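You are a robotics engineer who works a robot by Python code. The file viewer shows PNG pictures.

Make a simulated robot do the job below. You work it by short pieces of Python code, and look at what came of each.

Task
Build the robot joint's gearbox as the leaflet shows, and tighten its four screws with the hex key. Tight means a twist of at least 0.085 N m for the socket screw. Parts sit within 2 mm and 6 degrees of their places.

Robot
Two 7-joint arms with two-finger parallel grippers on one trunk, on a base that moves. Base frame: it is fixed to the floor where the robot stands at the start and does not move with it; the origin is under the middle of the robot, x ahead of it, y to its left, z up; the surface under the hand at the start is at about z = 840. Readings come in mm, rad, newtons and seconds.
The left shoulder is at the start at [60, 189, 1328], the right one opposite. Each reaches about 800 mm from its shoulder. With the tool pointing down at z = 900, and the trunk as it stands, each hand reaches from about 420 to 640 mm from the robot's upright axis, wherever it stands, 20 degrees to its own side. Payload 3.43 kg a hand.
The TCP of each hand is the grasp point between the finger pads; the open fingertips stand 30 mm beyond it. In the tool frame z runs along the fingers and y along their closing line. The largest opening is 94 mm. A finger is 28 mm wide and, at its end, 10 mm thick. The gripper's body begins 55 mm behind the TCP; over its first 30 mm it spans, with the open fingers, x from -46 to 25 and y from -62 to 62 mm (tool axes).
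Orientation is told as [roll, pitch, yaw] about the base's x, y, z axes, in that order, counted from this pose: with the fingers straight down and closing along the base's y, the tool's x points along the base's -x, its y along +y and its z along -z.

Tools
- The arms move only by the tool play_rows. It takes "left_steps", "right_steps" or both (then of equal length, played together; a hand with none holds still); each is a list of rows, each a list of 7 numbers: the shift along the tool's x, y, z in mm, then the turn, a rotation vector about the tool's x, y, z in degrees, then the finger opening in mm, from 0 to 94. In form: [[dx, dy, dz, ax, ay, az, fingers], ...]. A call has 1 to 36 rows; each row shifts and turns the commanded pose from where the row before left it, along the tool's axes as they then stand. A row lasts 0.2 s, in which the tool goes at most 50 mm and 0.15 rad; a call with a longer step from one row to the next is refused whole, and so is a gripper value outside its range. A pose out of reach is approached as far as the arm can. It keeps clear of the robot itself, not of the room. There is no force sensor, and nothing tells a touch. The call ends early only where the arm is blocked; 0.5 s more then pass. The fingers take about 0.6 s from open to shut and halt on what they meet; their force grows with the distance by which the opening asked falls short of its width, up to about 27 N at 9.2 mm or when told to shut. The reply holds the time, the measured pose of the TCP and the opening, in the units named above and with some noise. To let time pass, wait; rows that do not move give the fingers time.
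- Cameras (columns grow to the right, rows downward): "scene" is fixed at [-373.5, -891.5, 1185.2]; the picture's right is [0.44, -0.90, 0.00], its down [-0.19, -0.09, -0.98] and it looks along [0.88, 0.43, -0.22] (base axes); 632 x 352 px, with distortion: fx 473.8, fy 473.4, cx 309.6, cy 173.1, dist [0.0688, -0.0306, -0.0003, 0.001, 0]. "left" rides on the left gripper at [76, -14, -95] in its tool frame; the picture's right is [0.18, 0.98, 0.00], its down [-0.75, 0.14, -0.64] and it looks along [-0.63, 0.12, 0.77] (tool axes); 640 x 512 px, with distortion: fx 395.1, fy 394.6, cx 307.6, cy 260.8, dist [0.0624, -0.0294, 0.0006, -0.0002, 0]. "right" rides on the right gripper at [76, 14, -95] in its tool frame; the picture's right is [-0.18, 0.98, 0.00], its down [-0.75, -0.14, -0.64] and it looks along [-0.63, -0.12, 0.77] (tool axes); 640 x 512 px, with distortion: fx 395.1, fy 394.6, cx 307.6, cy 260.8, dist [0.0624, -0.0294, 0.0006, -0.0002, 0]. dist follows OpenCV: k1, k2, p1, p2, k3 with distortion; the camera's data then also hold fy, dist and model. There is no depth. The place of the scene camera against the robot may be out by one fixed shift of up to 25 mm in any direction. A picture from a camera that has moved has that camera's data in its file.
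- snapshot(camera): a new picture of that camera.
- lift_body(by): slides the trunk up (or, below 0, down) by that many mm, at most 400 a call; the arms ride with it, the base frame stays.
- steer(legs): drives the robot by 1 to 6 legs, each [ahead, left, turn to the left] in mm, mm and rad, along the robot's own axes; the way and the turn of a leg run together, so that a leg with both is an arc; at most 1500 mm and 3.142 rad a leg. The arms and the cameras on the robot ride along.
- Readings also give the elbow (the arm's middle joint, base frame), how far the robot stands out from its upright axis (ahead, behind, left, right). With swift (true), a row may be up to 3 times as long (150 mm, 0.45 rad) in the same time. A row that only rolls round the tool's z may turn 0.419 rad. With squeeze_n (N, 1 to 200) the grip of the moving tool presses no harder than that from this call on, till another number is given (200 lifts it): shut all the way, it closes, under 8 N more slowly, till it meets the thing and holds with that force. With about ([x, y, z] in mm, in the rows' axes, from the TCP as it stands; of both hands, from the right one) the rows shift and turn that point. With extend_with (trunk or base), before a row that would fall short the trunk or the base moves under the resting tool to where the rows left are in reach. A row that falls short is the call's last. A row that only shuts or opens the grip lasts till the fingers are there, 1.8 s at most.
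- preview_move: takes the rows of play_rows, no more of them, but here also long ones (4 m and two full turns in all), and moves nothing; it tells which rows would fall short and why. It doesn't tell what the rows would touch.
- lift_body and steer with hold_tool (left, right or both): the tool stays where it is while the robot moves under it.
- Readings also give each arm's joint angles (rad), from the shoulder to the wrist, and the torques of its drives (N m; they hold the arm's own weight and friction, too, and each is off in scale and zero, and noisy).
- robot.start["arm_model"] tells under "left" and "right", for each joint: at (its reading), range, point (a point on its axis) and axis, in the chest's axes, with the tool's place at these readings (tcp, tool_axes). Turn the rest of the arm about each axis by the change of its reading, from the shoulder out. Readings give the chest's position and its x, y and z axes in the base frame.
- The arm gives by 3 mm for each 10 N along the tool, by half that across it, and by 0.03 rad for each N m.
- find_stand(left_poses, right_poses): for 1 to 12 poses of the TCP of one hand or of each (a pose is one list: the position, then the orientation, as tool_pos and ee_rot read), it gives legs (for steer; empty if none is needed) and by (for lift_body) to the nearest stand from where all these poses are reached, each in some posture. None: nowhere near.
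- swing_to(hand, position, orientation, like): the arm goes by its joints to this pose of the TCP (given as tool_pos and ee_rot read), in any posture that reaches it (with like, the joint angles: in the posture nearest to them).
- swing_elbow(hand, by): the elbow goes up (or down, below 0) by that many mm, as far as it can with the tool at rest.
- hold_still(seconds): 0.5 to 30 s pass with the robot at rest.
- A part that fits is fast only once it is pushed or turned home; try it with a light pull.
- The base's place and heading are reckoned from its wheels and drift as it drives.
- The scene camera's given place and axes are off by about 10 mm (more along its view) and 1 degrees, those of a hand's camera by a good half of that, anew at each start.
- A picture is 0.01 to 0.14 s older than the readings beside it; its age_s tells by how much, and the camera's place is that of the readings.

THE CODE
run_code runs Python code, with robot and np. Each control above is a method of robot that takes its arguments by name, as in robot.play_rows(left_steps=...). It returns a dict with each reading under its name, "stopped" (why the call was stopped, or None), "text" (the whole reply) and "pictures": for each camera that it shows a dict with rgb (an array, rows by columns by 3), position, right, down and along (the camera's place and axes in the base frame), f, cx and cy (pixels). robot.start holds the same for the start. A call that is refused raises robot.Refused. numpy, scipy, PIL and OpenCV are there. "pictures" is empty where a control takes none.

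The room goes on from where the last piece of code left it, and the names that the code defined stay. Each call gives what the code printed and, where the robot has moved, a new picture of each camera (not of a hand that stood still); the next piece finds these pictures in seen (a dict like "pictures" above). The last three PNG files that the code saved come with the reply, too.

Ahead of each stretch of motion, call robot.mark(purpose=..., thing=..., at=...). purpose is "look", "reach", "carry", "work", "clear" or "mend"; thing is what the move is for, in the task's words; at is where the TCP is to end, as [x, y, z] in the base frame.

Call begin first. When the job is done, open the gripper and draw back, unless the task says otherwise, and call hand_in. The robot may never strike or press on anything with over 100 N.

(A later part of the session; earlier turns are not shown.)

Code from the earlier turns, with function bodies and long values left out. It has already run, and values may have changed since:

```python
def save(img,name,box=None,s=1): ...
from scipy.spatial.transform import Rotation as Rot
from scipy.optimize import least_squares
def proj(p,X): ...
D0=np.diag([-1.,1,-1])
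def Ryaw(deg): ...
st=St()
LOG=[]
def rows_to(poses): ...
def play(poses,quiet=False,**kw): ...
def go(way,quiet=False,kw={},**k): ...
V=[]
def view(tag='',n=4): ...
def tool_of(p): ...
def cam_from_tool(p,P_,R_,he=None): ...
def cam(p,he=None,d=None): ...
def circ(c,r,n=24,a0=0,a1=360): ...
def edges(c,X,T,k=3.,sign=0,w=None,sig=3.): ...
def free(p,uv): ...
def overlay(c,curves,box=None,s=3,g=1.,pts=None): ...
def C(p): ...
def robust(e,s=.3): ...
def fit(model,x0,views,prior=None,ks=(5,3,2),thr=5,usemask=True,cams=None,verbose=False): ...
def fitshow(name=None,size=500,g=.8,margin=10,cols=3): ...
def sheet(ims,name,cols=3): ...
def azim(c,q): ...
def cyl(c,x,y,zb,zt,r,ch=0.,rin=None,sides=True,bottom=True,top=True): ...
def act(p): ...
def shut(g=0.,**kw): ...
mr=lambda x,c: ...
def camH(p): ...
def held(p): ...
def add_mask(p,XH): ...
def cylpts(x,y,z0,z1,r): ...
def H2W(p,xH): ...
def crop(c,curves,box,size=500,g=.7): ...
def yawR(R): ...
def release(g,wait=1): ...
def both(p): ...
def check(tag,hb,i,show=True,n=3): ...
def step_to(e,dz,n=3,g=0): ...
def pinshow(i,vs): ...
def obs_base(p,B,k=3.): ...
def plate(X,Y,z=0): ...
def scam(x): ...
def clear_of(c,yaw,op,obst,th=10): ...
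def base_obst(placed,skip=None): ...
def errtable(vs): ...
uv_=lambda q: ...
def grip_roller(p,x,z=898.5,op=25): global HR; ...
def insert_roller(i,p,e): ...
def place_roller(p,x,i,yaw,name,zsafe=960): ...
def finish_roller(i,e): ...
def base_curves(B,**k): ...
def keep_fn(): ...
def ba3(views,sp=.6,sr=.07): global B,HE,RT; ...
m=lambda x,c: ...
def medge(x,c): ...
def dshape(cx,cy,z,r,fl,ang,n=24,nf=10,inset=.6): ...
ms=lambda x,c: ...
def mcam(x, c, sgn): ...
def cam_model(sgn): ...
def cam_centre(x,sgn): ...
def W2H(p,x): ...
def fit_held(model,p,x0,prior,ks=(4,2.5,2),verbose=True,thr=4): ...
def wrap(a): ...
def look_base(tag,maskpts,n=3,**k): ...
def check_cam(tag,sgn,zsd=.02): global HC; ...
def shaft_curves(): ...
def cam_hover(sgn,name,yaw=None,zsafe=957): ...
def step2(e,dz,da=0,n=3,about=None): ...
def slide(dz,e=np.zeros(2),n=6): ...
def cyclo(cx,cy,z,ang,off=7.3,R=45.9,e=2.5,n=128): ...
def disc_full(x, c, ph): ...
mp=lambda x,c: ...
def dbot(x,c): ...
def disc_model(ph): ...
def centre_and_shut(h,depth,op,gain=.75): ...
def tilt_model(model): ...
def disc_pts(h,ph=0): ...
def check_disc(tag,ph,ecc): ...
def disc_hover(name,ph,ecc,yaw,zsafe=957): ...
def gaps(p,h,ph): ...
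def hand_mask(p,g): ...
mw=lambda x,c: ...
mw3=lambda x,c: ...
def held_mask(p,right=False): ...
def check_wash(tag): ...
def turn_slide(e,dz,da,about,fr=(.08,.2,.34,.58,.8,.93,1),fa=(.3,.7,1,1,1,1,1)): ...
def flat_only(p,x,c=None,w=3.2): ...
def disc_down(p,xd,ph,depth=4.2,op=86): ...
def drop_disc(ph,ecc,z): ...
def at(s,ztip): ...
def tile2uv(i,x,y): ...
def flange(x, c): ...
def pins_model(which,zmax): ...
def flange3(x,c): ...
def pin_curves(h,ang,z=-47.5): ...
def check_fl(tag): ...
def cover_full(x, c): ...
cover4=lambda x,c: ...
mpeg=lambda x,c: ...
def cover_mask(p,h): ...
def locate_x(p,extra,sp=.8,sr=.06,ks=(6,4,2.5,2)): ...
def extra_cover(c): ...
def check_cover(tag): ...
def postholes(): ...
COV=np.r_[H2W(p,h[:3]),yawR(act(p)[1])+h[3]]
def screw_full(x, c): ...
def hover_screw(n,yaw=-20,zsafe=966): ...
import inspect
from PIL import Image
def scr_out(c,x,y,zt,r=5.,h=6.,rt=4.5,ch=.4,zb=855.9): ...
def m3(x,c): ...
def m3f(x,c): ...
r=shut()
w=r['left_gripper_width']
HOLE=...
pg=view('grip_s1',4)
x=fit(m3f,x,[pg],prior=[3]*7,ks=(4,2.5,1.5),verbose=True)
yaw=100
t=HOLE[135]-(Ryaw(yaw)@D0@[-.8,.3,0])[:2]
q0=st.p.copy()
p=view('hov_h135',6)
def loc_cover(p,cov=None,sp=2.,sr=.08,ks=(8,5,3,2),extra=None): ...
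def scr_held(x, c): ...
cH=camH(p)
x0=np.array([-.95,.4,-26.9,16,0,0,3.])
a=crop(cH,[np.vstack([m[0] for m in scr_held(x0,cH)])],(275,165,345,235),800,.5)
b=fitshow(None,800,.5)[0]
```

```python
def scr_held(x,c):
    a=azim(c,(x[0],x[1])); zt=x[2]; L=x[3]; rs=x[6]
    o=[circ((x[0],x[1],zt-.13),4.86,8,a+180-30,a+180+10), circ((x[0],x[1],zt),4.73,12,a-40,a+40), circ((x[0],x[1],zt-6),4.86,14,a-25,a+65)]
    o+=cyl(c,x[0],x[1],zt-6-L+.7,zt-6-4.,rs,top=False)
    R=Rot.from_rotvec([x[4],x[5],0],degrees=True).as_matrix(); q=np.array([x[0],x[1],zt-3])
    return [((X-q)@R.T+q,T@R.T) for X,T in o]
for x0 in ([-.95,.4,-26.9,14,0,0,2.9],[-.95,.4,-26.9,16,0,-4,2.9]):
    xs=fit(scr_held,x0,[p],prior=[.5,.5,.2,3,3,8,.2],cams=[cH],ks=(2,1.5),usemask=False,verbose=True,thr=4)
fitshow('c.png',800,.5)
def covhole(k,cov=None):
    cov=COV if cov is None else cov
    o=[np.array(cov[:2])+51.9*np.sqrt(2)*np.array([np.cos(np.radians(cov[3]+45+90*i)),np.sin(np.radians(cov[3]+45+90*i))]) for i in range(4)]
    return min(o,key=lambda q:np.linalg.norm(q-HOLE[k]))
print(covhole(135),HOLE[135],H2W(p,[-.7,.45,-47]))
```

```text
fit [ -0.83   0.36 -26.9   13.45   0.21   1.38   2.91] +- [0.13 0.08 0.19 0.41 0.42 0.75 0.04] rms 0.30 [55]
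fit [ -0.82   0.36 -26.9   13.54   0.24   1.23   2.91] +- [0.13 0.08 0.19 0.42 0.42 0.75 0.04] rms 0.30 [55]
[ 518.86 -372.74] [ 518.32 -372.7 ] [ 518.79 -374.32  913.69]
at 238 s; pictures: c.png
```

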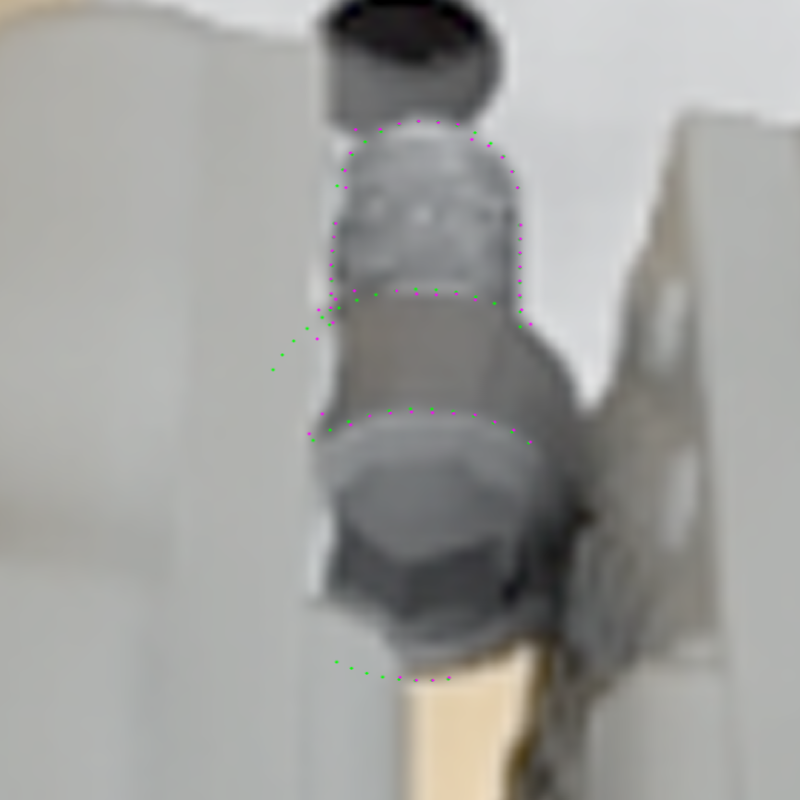

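```python
SH=np.array([-.85,.42,-26.9])
def tip_err(p,k,SH,L=14):
    t=.6*covhole(k)+.4*HOLE[k]; w=H2W(p,SH-[0,0,6+L]); return w[:2]-t,w[2]
e,z=tip_err(p,135,SH); print(e,z)
step2(.7*e,6.5)
p=view('h135b',5); loc_cover(p); e,z=tip_err(p,135,SH); print(e,z,p['rms'],act(p)[0]-st.p,st.r['left_joint torques'])
Image.fromarray(crop(C(p),[circ((*covhole(135),902.6),3.3,30)[0]],(275,165,345,235),800,.5)).save('c.png')
```

```text
[ 0.2  -1.73] 913.7869414255256
[ 0.72 -1.16] 908.7119842804128 0.27458604292762434 [ 1.42 -2.48 -0.89] [0.25, -9.79, -7.03, -2.56, -0.09, 0.0, 0.2]
at 239 s; pictures: scene, left, c.png
```

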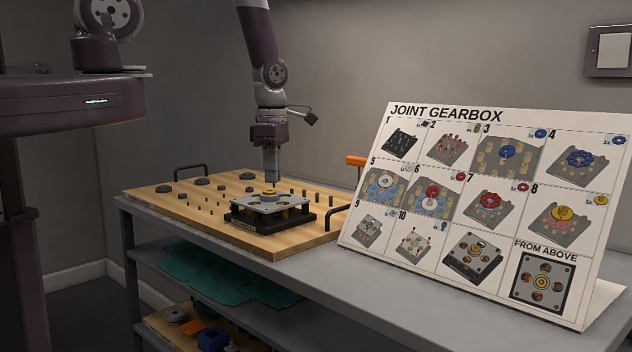

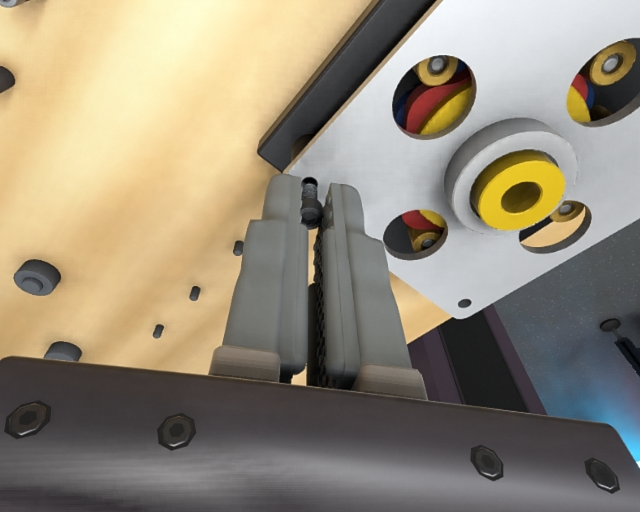

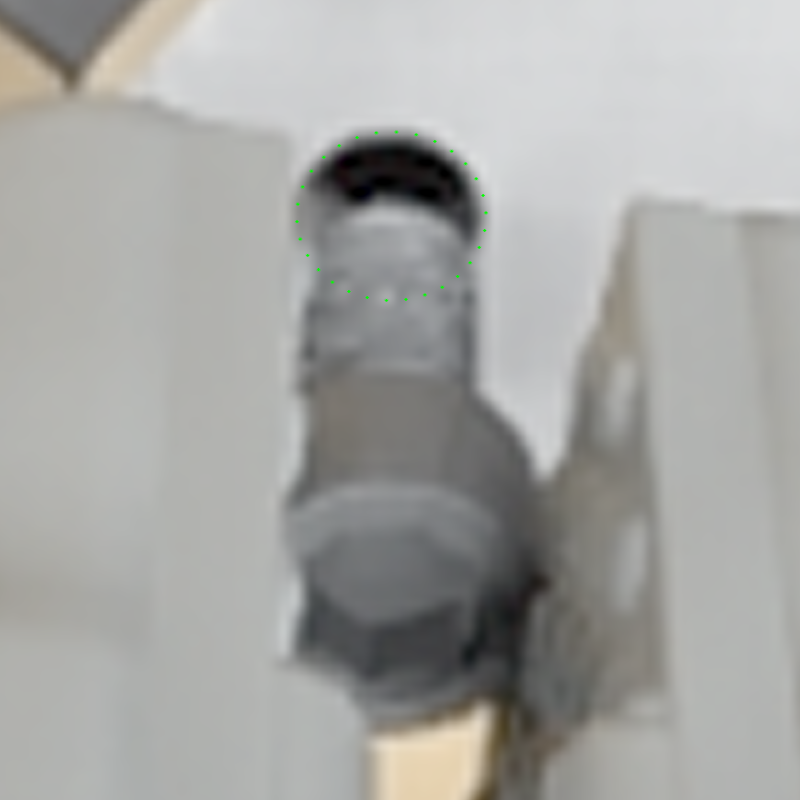

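```python
step2(.8*e,3.5)
p=view('h135c',5); loc_cover(p); e,z=tip_err(p,135,SH); print(e,z,p['rms'],act(p)[0]-st.p,st.r['left_joint torques'])
Image.fromarray(crop(C(p),[circ((*covhole(135),902.6),3.3,30)[0]],(275,165,345,235),800,.5)).save('c.png')
```

```text
[0.44 0.68] 904.2004389187293 0.2478040997455802 [ 1.71 -1.56 -1.9 ] [0.31, -9.7, -7.25, -2.47, -0.07, 0.04, 0.21]
at 240 s; pictures: scene, left, c.png
```

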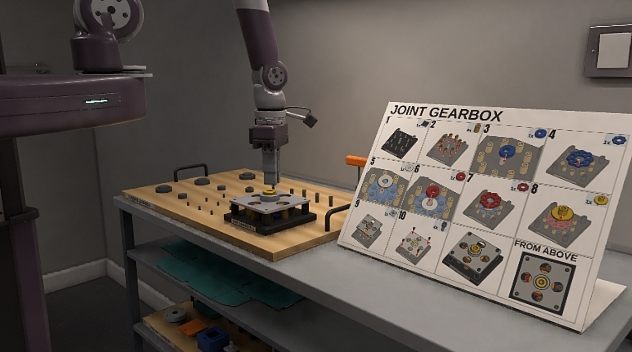

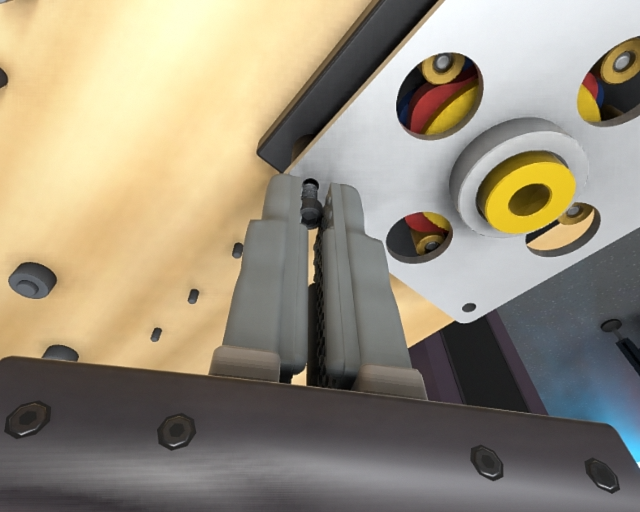

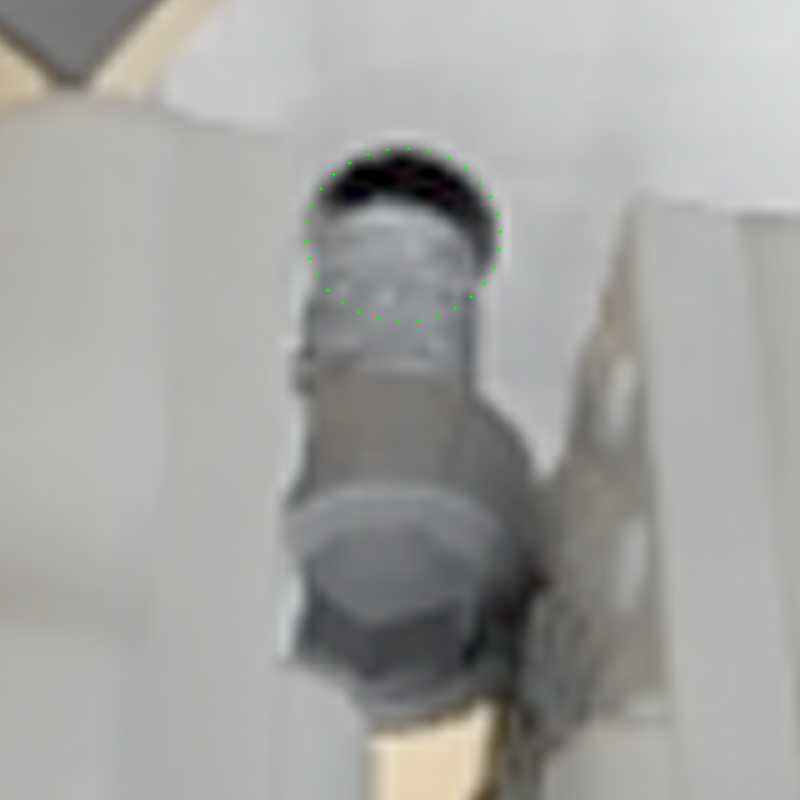

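```python
def scr_chk(p,SH,L=13.6,show=True):
    xs=fit(lambda x,c:scr_held(x,c)[:3]+scr_held(x,c)[4:],[*SH,L,0,1,2.91],[p],prior=[.5,.5,1.5,.01,3,4,.01],cams=[camH(p)],ks=(3,2,1.5),usemask=False,thr=4)
    return xs
def rep(p,k,SH):
    loc_cover(p); e,z=tip_err(p,k,SH); xs=scr_chk(p,SH)
    print('e',e,'tip z %.1f'%z,'rms %.2f'%p['rms'],'act-cmd',act(p)[0]-st.p,'scr',xs[[0,1,2,4,5]],'tq',st.r['left_joint torques'])
    return e,z,xs
def pic(p,k,name='c.png'):
    Image.fromarray(crop(C(p),[circ((*covhole(k),902.6),3.3,30)[0]],(275,165,345,235),700,.5)).save(name)
step2(.6*e,4.5)
p=view('h135d',5); e,z,xs=rep(p,135,SH); pic(p,135)
```

```text
e [-0.05  0.87] tip z 900.4 rms 0.30 act-cmd [ 1.53 -0.94 -1.23] scr [ -0.84   0.29 -26.86   0.57   1.42] tq [0.47, -9.43, -7.1, -2.54, -0.07, -0.02, 0.18]
at 241 s; pictures: scene, left, c.png
```

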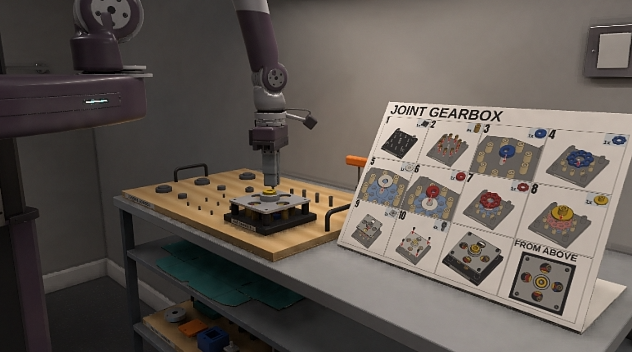

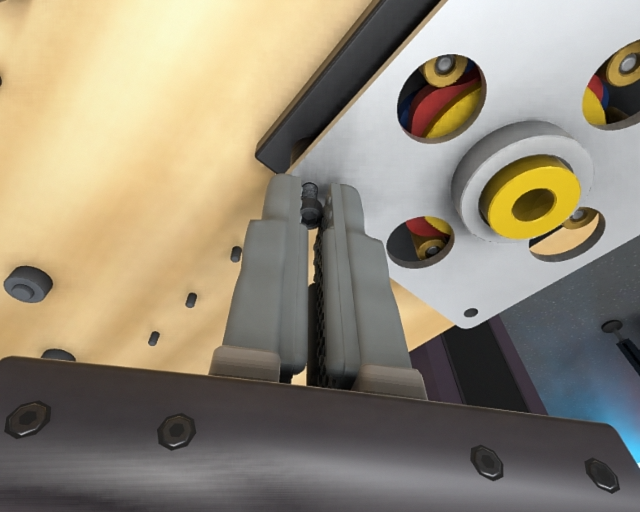

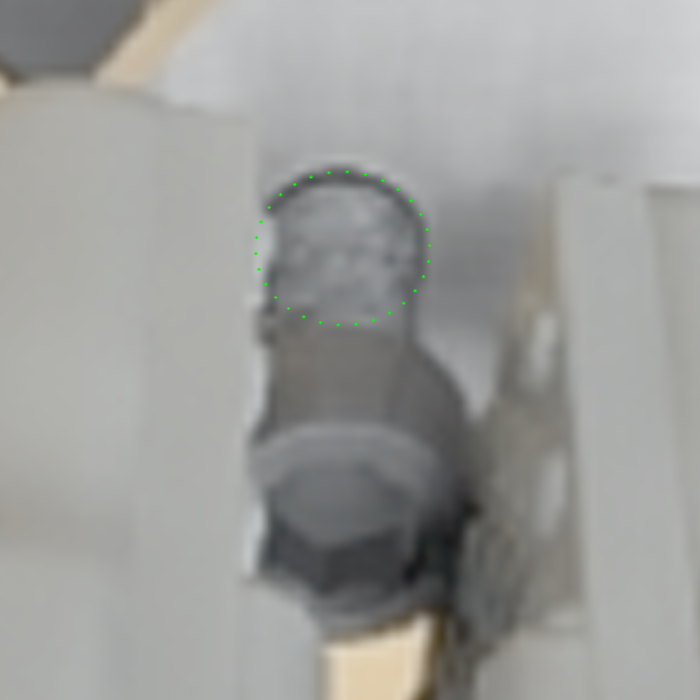

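```python
step2(np.array([0,.5]),3.5)
p=view('h135e',5); e,z,xs=rep(p,135,SH); pic(p,135)
```

```text
e [0.12 0.96] tip z 896.7 rms 0.28 act-cmd [ 1.67 -0.38 -1.42] scr [ -0.72   0.27 -27.02   0.26   1.14] tq [0.59, -9.88, -7.07, -2.38, -0.03, 0.02, 0.15]
at 242 s; pictures: scene, left, c.png
```

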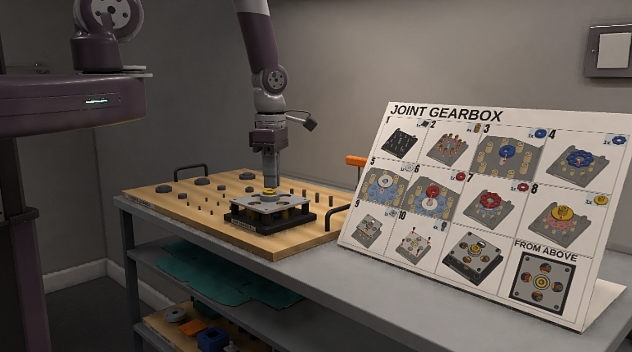

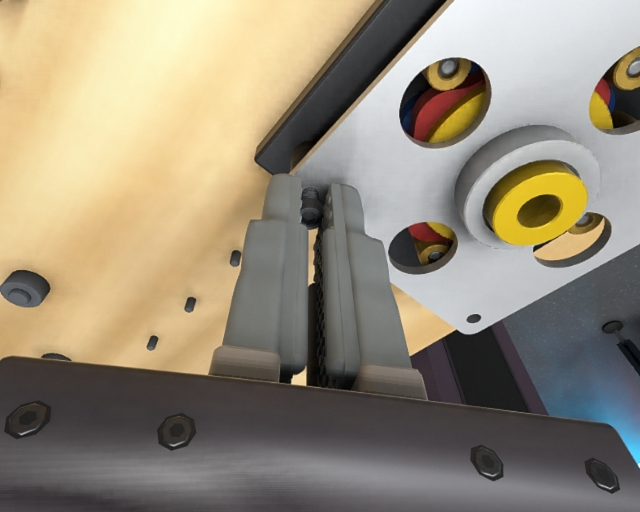

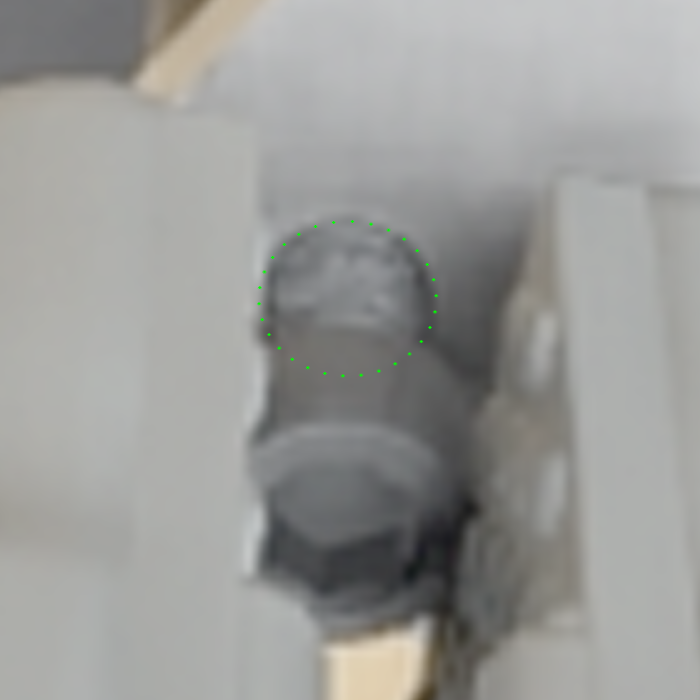

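```python
step2(np.array([0,.5]),2.7)
p=view('h135f',5); e,z,xs=rep(p,135,SH); pic(p,135)
if st.r['left_joint torques'][1]<-8.9 and xs[2]<-26.4:
    step2(np.array([0,0]),2.3)
    p=view('h135g',5); e,z,xs=rep(p,135,SH); pic(p,135)
```

```text
e [-0.07  0.42] tip z 893.4 rms 0.30 act-cmd [ 1.43 -0.51 -2.04] scr [ -0.54   0.38 -27.25  -0.3    0.04] tq [0.17, -10.39, -7.75, -2.61, 0.08, -0.01, 0.17]
e [-0.1   0.49] tip z 892.3 rms 0.32 act-cmd [ 1.41 -0.43 -0.75] scr [ -1.07   0.35 -28.28  -1.13  10.2 ] tq [-0.45, -8.89, -7.25, -2.97, 0.17, -0.25, 0.17]
at 243 s; pictures: scene, left, c.png
```

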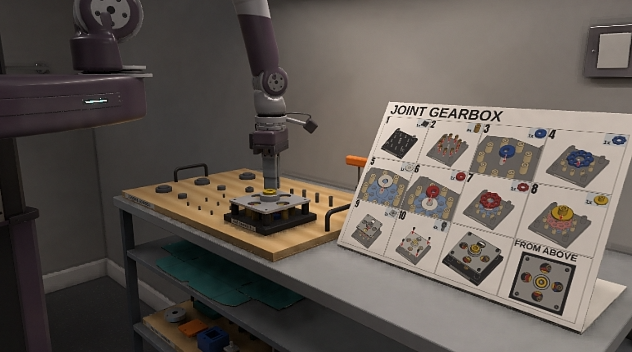

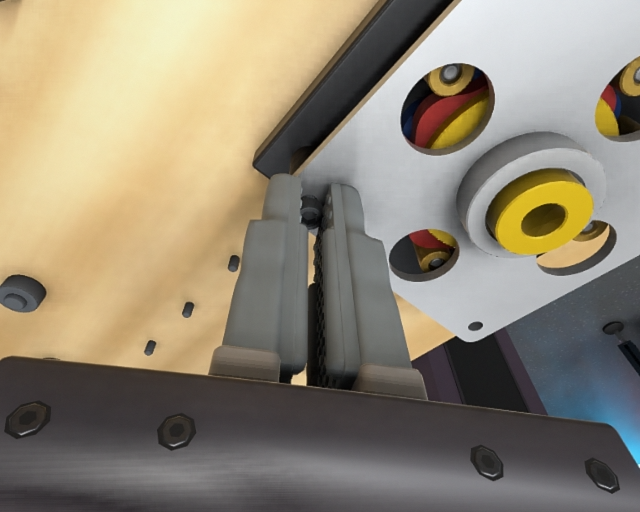

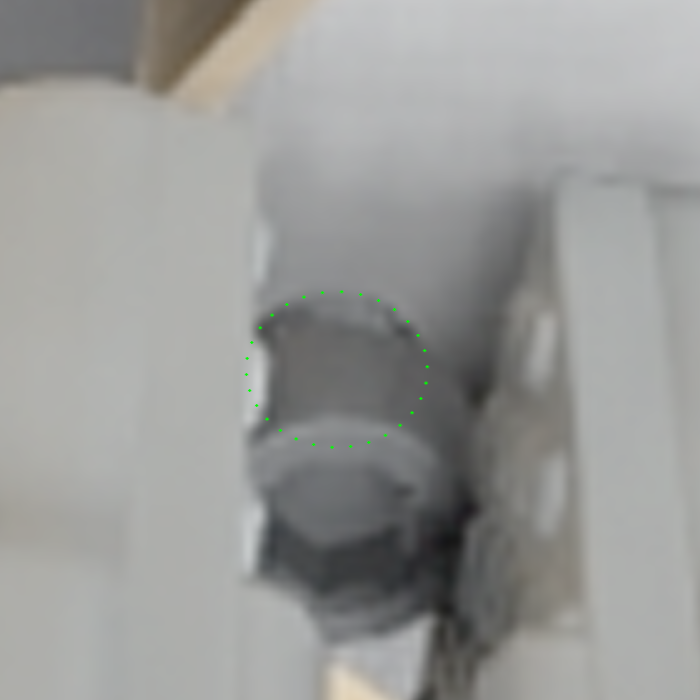

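```python
rows=[[0,0,0,0,0,a,0] for a in [12]+[23]*12+[12]]
print(robot.preview_move(left_steps=rows)['text'])
try:
    print(robot.preview_move(left_steps=rows,about=[1.3,.15,0])['text'])
except Exception as ex: print('ERR',ex)
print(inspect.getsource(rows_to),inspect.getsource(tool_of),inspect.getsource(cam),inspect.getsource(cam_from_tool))
# roll axis from all views located on the base
L=[]
for q in V:
    if 'sd' in q and 'd' in q and np.max(q['sd'])<.3:
        P_,R_=act(q); L.append((yawR(R_),*(P_-(np.array(q['r']['left_tool_pos'])+tool_of(q)[0])/2),*P_))
L=np.array(L); print(len(L)); print(np.round(L[::max(1,len(L)//40)],1))
```

```text
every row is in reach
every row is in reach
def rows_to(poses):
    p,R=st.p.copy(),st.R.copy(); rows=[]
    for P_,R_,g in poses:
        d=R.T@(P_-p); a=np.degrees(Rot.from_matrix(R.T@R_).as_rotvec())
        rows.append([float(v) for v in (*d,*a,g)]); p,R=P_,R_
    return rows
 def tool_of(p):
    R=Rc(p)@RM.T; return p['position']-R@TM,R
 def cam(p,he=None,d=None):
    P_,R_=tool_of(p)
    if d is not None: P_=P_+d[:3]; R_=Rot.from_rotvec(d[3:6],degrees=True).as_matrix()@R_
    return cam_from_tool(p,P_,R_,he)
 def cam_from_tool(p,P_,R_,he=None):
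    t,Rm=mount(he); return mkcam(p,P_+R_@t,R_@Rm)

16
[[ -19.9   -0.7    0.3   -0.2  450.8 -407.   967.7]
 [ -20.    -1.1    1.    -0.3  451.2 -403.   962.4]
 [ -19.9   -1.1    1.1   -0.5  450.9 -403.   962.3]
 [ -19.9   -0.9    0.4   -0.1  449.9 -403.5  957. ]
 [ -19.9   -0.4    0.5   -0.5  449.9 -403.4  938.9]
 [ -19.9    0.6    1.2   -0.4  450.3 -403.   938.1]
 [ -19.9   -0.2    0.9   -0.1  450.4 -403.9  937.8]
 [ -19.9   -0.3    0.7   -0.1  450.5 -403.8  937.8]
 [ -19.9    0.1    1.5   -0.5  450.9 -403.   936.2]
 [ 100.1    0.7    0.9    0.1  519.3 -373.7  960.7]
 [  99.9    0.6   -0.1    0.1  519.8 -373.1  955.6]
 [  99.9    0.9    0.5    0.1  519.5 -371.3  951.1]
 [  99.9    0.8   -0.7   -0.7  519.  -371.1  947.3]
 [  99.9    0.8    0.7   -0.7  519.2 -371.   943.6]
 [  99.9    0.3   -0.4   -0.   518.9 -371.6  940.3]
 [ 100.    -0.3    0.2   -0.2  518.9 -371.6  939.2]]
at 243 s; pictures: scene
```

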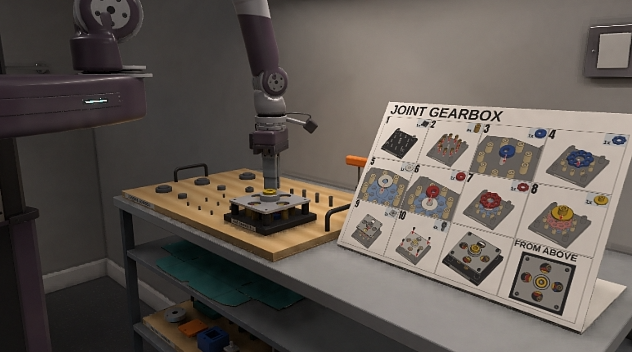

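```python
AX=np.array([.6,.25])
def roll(deg,aH=None,g=None,rate=23.5,gs=None,quiet=False,**kw):
    """turn clockwise (seen from above) by deg about the hand point aH (relative to the roll axis)"""
    g=st.g if g is None else g
    n=max(2,int(np.ceil(abs(deg)/rate+1))); w=np.ones(n); w[0]=w[-1]=.5; a=w/w.sum()*deg
    gs=[g]*n if gs is None else gs(n)
    rows=[[0,0,0,0,0,float(v),float(gg)] for v,gg in zip(a,gs)]
    if aH is not None: kw['about']=[-float(aH[0]),float(aH[1]),0.]
    r=robot.play_rows(left_steps=rows,**kw)
    Rz=Rot.from_euler('z',-deg,degrees=True).as_matrix(); A=np.zeros(3) if aH is None else st.R@D0@np.r_[aH[:2],0]
    st.p=st.p+A-Rz@A; st.R=Rz@st.R; st.g=gs[-1]; st.r=r
    LOG.append(dict(cmd=(st.p.copy(),st.R.copy(),st.g),r={k:v for k,v in r.items() if k!='pictures'}))
    if not quiet or r['stopped']: print('t',r['clock'],'cmd',st.p,'%.1f'%yawR(st.R),'meas',r['left_tool_pos'],np.degrees(r['left_ee_rot']),'w',r['left_gripper_width'],'tq',r['left_joint torques'],r['stopped'] or '')
    return r
robot.mark(purpose='work',thing='screw 1',at=[float(v) for v in st.p])
try:
    roll(300,[-1.3,.13])
    p=view('s1_turn1',5); e,z,xs=rep(p,135,SH); pic(p,135)
    print(act(p)[0],st.r['left_joint angles'])
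except robot.Refused as ex: print('refused',ex)
```

```text
t 246.5 cmd [ 516.42 -371.87  940.  ] 160.0 meas [518.5, -372.3, 938.8] [ -0.46  -0.06 160.08] w 8.6 tq [-0.16, -10.62, -7.97, -2.96, -0.1, -0.42, 0.22] 
e [0.05 0.05] tip z 891.0 rms 0.30 act-cmd [ 1.59 -0.46 -2.11] scr [ -0.42   0.45 -27.66  -0.19  -1.65] tq [-0.16, -10.62, -7.97, -2.96, -0.1, -0.42, 0.22]
[ 518.01 -372.33  937.89] [0.939, 0.311, 1.141, 1.47, -0.026, 0.222, -2.813]
at 246 s; pictures: scene, left, c.png
```

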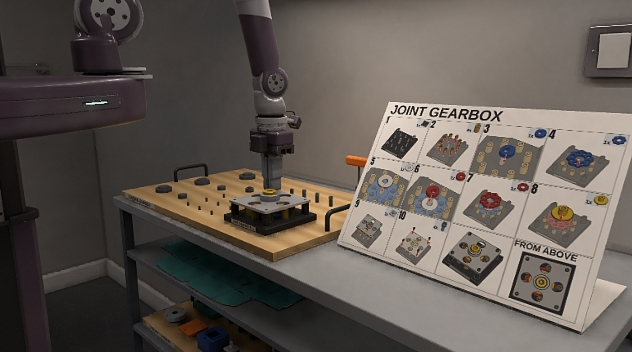

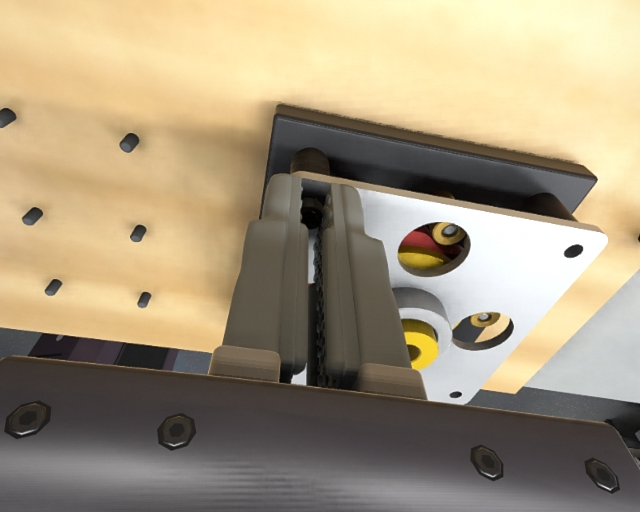

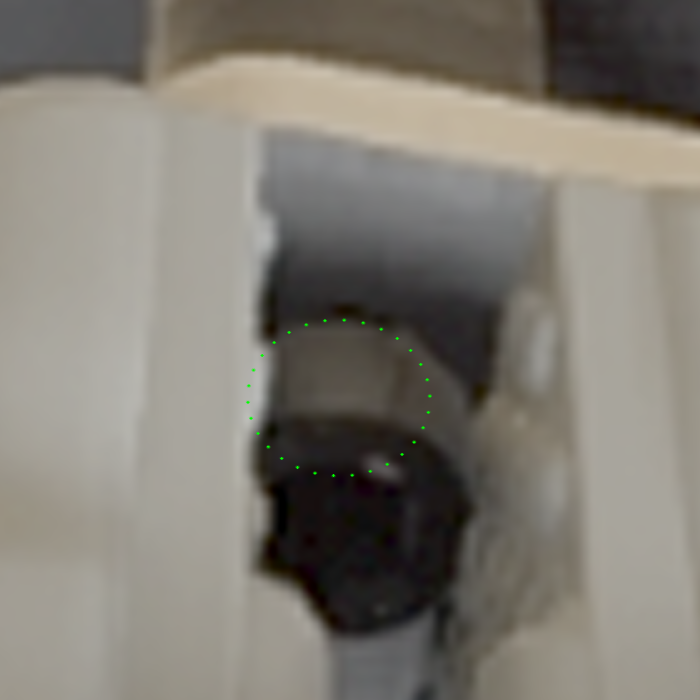

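```python
def rot2(d): a=np.radians(d); return np.array([[np.cos(a),-np.sin(a)],[np.sin(a),np.cos(a)]])
def rollback(deg,s,g=18):
    """open, then turn counter-clockwise so that the thing at s (from the roll axis) ends on the axis"""
    release(g); Rm=rot2(-deg); a=np.linalg.solve(np.eye(2)-Rm,-Rm@np.array(s))
    return roll(-deg,a if np.linalg.norm(a)>.25 else None)
pa=p
rollback(300,[-1.05,.15])
p=view('s1_back1',6); loc_cover(p); print(p['rms'],act(p)[0])
def head(x,c):
    a=azim(c,(x[0],x[1]))
    return [circ((x[0],x[1],x[2]-.13),4.86,18,a+180-80,a+180+80),circ((x[0],x[1],x[2]),4.73,14,a-70,a+70),circ((x[0],x[1],x[2]-6),4.86,14,a-70,a+70)]+cyl(c,x[0],x[1],x[2]-6,x[2],4.86,top=False,bottom=False)
xh=fit(head,[*HOLE[135],910.5],[p],prior=[.3,.3,2],ks=(3,2,1.5),verbose=True,thr=4)
a=fitshow(None,700,.5)
xh=fit(head,xh,[p,pa],prior=[1,1,2],ks=(2,1.5),verbose=True,thr=4)
sheet(a+fitshow(None,700,.5)[1:],'c.png',2); print(W2H(p,[*xh,0]))
```

```text
t 250.3 cmd [ 517.36 -372.37  940.  ] 100.0 meas [518.2, -373.6, 937.7] [ -0.06  -0.17 100.5 ] w 17.7 tq [0.07, -9.51, -7.28, -2.47, -0.14, 0.15, 0.17] 
0.3964155254609262 [ 518.78 -373.21  937.24]
fit [ 518.85 -372.54  911.85] +- [0.08 0.21 0.32] rms 0.28 [61]
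fit [ 518.86 -372.52  911.79] +- [0.1  0.27 0.42] rms 0.33 [60, 5]
[  0.61  -0.18 -25.46 -99.83]
at 250 s; pictures: scene, left, c.png
```

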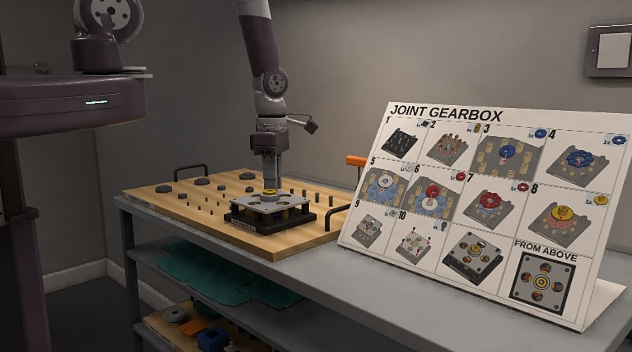

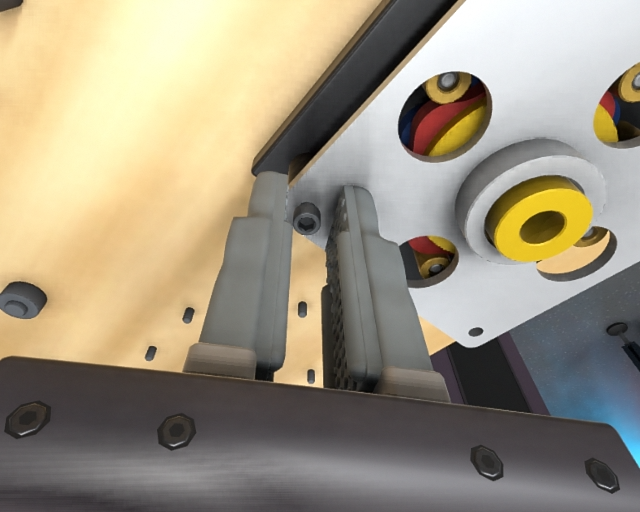

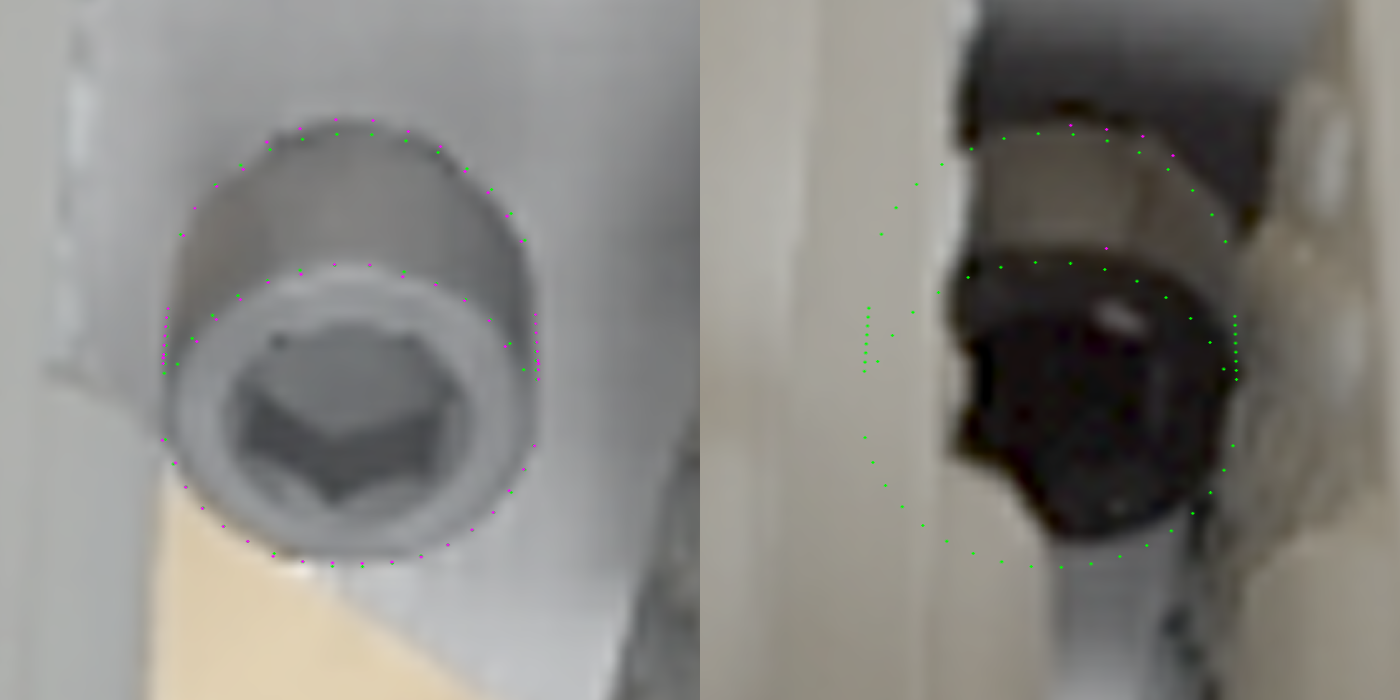

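```python
SCR={1:(653.3,-348.8),2:(637.9,-391.3),3:(622.5,-433.7),4:(607.1,-476.0)}
def hover_screw(n,yaw,zs=968,z=918,mid=None):
    R=Ryaw(yaw); t=np.array(SCR[n])-(R@D0@[.6,.3,0])[:2]-[1.2,-.4]
    robot.mark(purpose='reach',thing='screw %d'%n,at=[t[0],t[1],906.5])
    way=[(np.r_[st.p[:2],zs],st.R,max(st.g,20))]
    if mid is not None: way.append((np.r_[(st.p[:2]+t)/2,zs],Ryaw(mid),24))
    way+=[(np.r_[t,zs-10],R,26),(np.r_[t,z],R,26)]
    go(way,vmax=36,rnd=18)
    p=view('hov_s%d'%n,5); p['d']=np.r_[both(p),0,0,0]; return p
def fit_screw(p,n):
    x=fit(m3f,[878.9,*SCR[n]],[p],prior=[.8,4,4],ks=(8,5,3,1.5),verbose=True)
    h=W2H(p,[x[1],x[2],x[0],0])[:3]; print('in hand',h,'act-cmd',act(p)[0]-st.p); fitshow('f.png',600,.6,30); return h
robot.mark(purpose='clear',thing='screw 1',at=[st.p[0],st.p[1],968])
p=hover_screw(2,100); h=fit_screw(p,2)
```

```text
t 252.2 cmd [ 637.1  -391.44  918.  ] [  0.   0. 100.] meas [637.8, -390.6, 918.1] [ 0.29  0.06 99.98] w 25.7  
fit [ 879.05  636.65 -390.17] +- [0.36 0.08 0.19] rms 0.23 [90]
in hand [  0.12  -0.11 -39.51] act-cmd [-0.43  1.21  0.56]
at 252 s; pictures: scene, left, f.png
```

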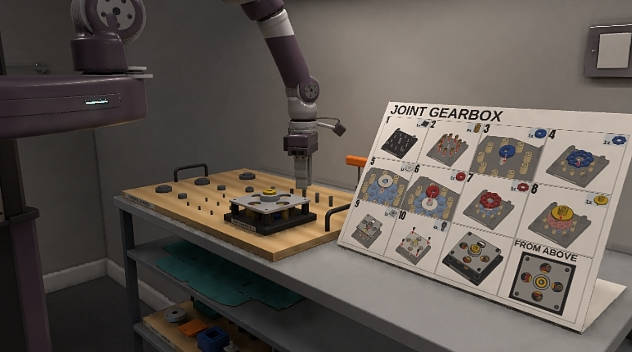

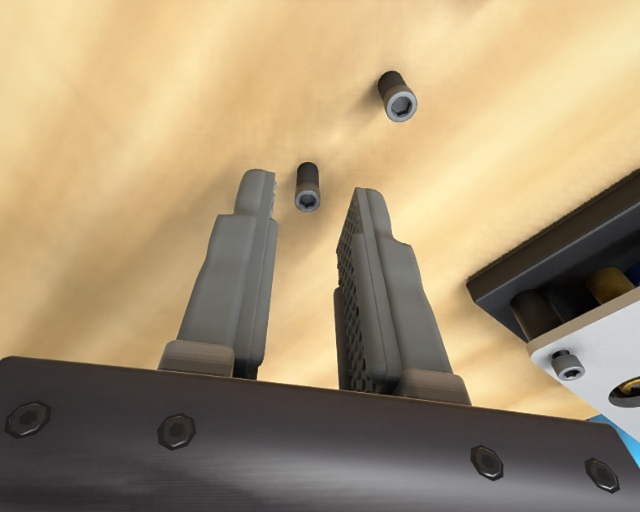

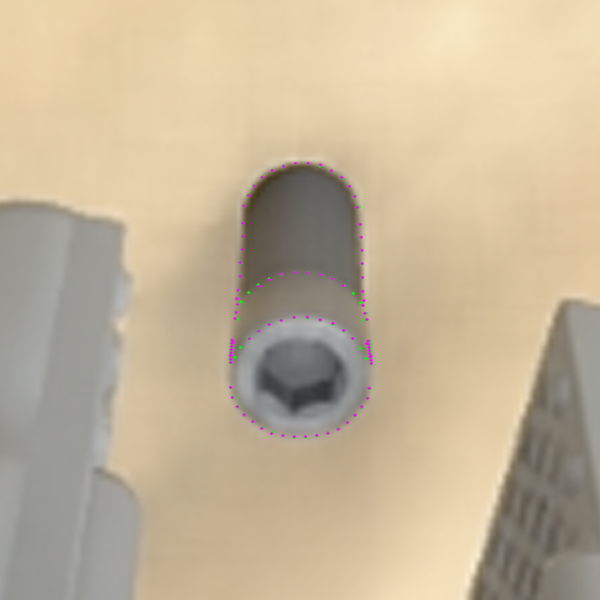

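```python
def grip_screw(n,h):
    d=st.R@D0@[.8*(h[0]-.6),.8*(h[1]-.35),0]; dz=-27.1-h[2]
    q0=st.p.copy(); fs=np.cumsum([.6,1,.8,.35]); fs/=fs[-1]; g0=st.g
    play([(q0+d*min(1,2*f)-[0,0,dz*f],st.R,g0+(19-g0)*f) for f in fs],quiet=True)
    p=view('at_s%d'%n,4); p['d']=np.r_[both(p),0,0,0]; h=fit_screw(p,n)
    return p,h
def carry_screw(n,k,h,yaw=100,zs=974,z=960.5):
    r=shut(); assert 6<r['left_gripper_width']<11
    R=Ryaw(yaw); t=HOLE[k]-(R@D0@[h[0],.35,0])[:2]-[1.,-1.]
    robot.mark(purpose='carry',thing='screw %d'%n,at=[t[0],t[1],940])
    q0=st.p.copy(); y0=yawR(st.R); dy=wrap(yaw-y0)
    go([(np.r_[q0[:2],932],st.R,0),(np.r_[q0[:2],zs],Ryaw(y0+.08*dy),0),(np.r_[t,zs],Ryaw(yaw-.03*dy),0),(np.r_[t,z],R,0)],vmax=28,rnd=14)
    p=view('hov_h%d'%k,6); p['d']=np.r_[both(p),0,0,0]; return p
p,h=grip_screw(2,h)
assert abs(h[1]-.35)<1.2 and -28.3<h[2]<-25.5
h2=h.copy()
p=carry_screw(2,225,h)
loc_cover(p); print(p['rms'],act(p)[0],st.r['left_joint angles'])
xs=fit(scr_held,[h[0],.38,h[2],13.5,0,0,2.91],[p],prior=[.7,.5,.3,.3,3,5,.01],cams=[camH(p)],ks=(2.5,2,1.5),usemask=False,verbose=True,thr=4)
fitshow('f.png',700,.5,22)
```

```text
fit [ 879.13  636.69 -390.84] +- [0.32 0.08 0.19] rms 0.23 [89]
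in hand [  2.16   1.3  -27.03] act-cmd [ 0.85 -1.02  0.57]
t 253.9 cmd [ 637.53 -391.75  905.59] [  0.   0. 100.] meas [639.0, -392.1, 904.1] [ 0.   -0.11 99.87] w 8.5  
t 257.0 cmd [ 420.5  -338.39  960.5 ] [  0.   0. 100.] meas [419.9, -341.6, 956.8] [ 0.   -0.11 99.98] w 8.4  
0.3020906744806232 [ 421.04 -341.08  956.55] [0.785, -0.005, 1.33, 1.77, 0.01, 0.049, 2.538]
fit [  2.77   0.76 -27.02  13.48   0.2   -2.12   2.91] +- [0.19 0.1  0.28 0.26 0.48 0.49 0.01] rms 0.44 [50]
at 257 s; pictures: scene, left, f.png
```

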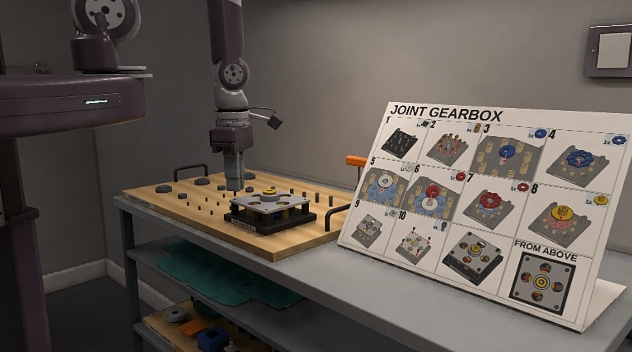

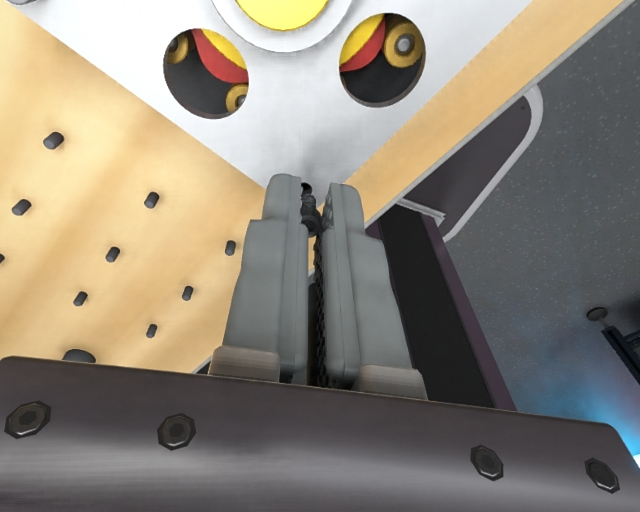

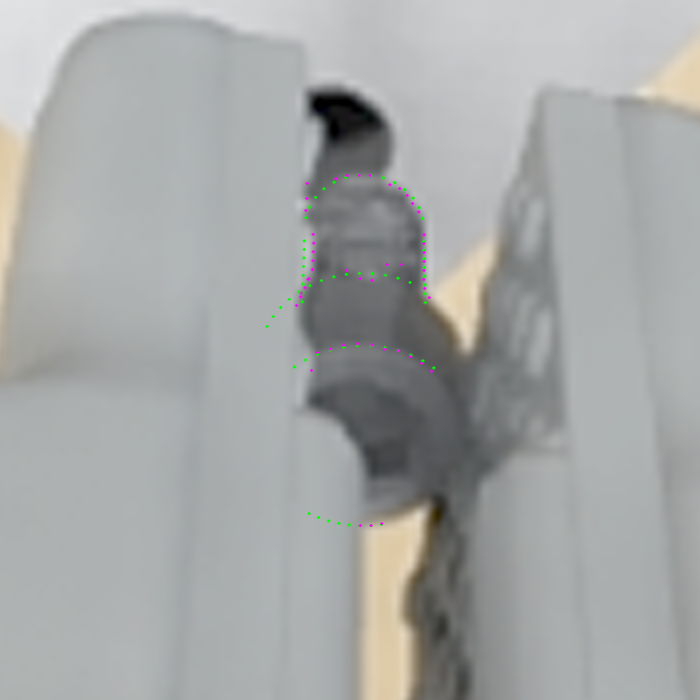

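```python
def tipH(xs):
    R=Rot.from_rotvec([xs[4],xs[5],0],degrees=True).as_matrix(); return np.array([xs[0],xs[1],xs[2]-3])+R@[0,0,-17.]
def SH_of(xs): return tipH(xs)+[0,0,20.]
SH=SH_of(xs); print(SH); xs2=xs.copy()
e,z=tip_err(p,225,SH); print(e,z,covhole(225),HOLE[225])
step2(.75*e,3.5)
p=view('h225b',5); loc_cover(p); e,z=tip_err(p,225,SH); print(e,z,p['rms'],act(p)[0]-st.p,st.r['left_joint torques']); pic(p,225)
```

```text
[  3.4    0.82 -27.01]
[-1.54 -0.56] 909.5404131182472 [ 421.33 -337.24] [ 420.78 -337.32]
[-0.76  0.19] 906.7627708218477 0.327100719417287 [ 0.14 -2.49 -3.24] [0.51, -6.83, -6.14, -1.41, -0.14, -0.04, 0.2]
at 258 s; pictures: scene, c.png
```

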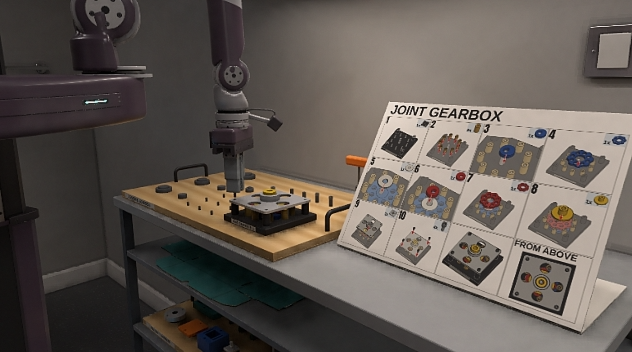

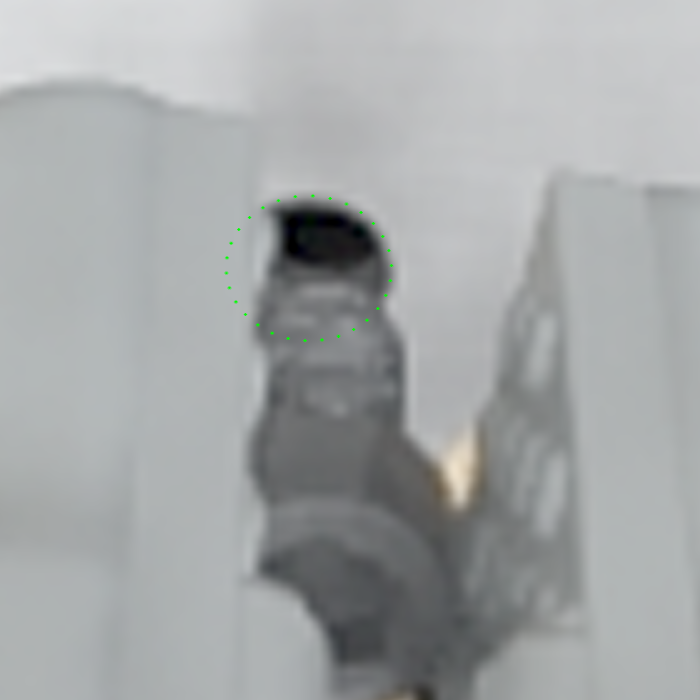

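```python
step2(.8*e,3.)
p=view('h225c',5); e,z,xs=rep(p,225,np.array(SH)); pic(p,225)
```

```text
e [ 0.18 -0.06] tip z 905.1 rms 0.34 act-cmd [ 0.47 -2.46 -1.9 ] scr [  3.51   0.81 -28.07   1.34  -2.49] tq [0.31, -7.03, -6.17, -1.43, 0.01, -0.01, 0.14]
at 259 s; pictures: scene, c.png
```

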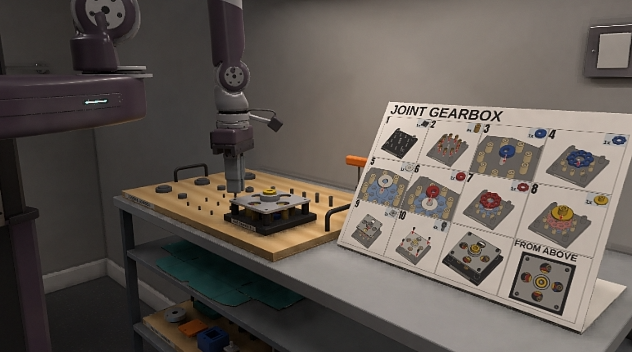

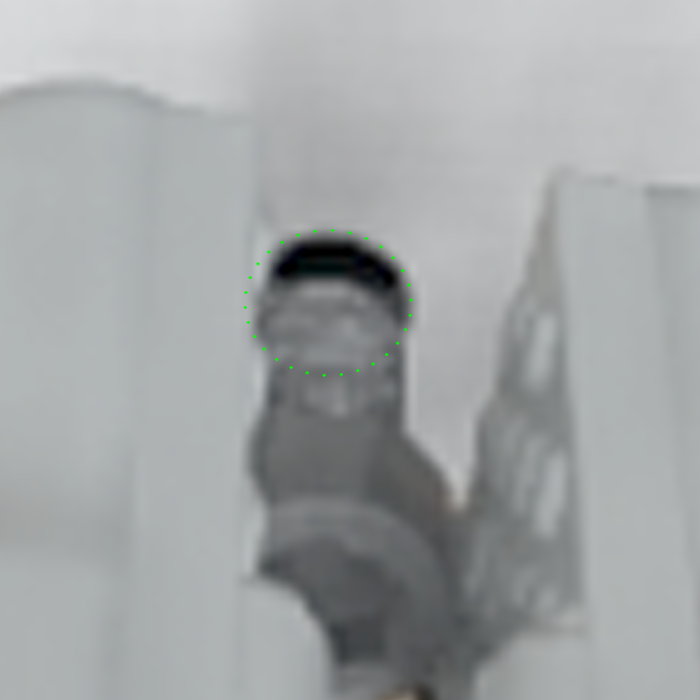

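```python
slide(8.,.5*e,5)
p=view('h225d',5); e,z,xs=rep(p,225,np.array(SH)); pic(p,225)
```

```text
e [ 1.01 -0.35] tip z 900.8 rms 0.35 act-cmd [ 1.23 -2.72  1.86] scr [  3.12   1.14 -27.58   0.64   0.24] tq [-0.03, -3.58, -4.25, -1.37, -0.03, 0.08, 0.18]
at 260 s; pictures: scene, left, c.png
```

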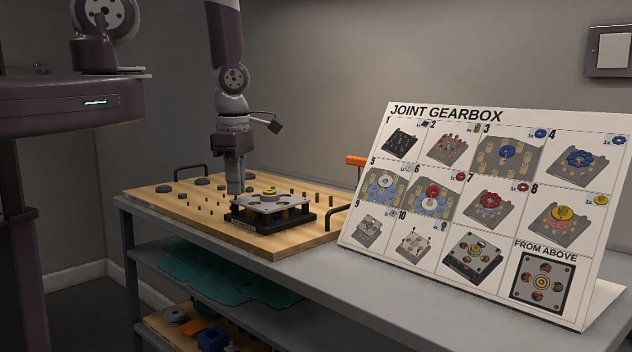

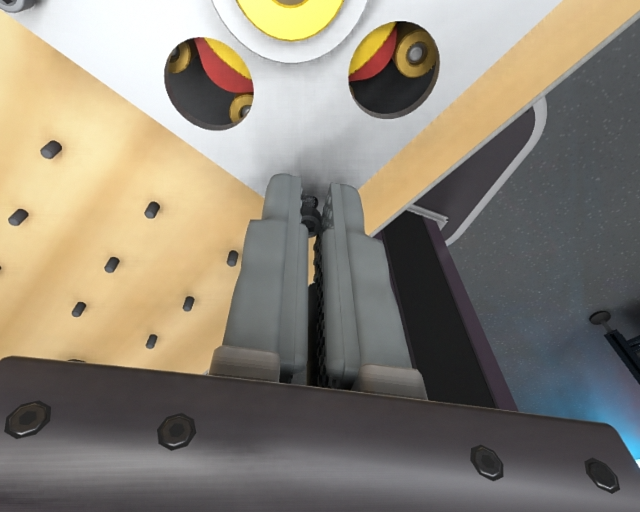

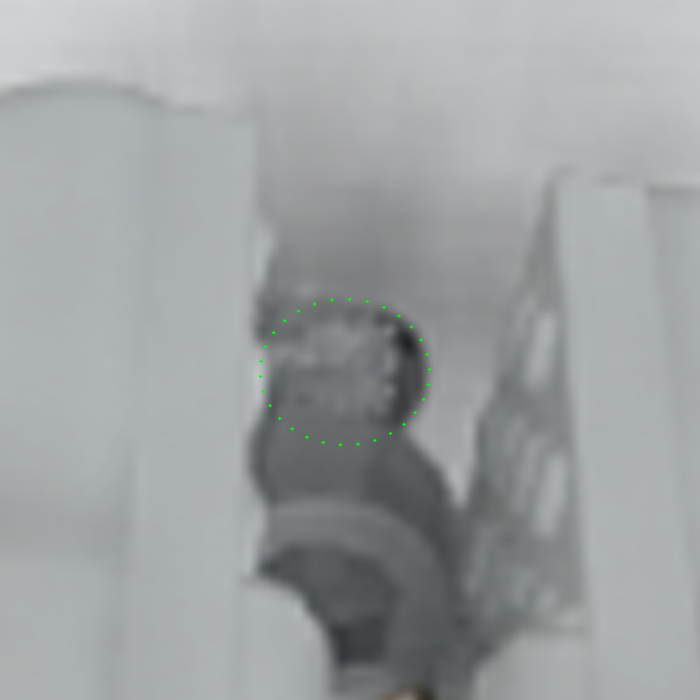

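```python
robot.mark(purpose='mend',thing='screw 2',at=[st.p[0]-1,st.p[1],940])
q0=st.p.copy()
play([(q0+[-.2,0,1.8],st.R,0),(q0+[-.7,.15,3.],st.R,0),(q0+[-1.,.2,3.],st.R,0)],quiet=True)
p=view('h225e',5); e,z,xs=rep(p,225,np.array(SH)); pic(p,225)
```

```text
e [-0.29  1.03] tip z 900.4 rms 0.34 act-cmd [ 1.13 -1.64 -1.55] scr [  3.5    0.87 -27.95   0.99  -1.94] tq [0.57, -5.92, -6.41, -1.74, -0.04, 0.06, 0.17]
at 261 s; pictures: scene, c.png
```

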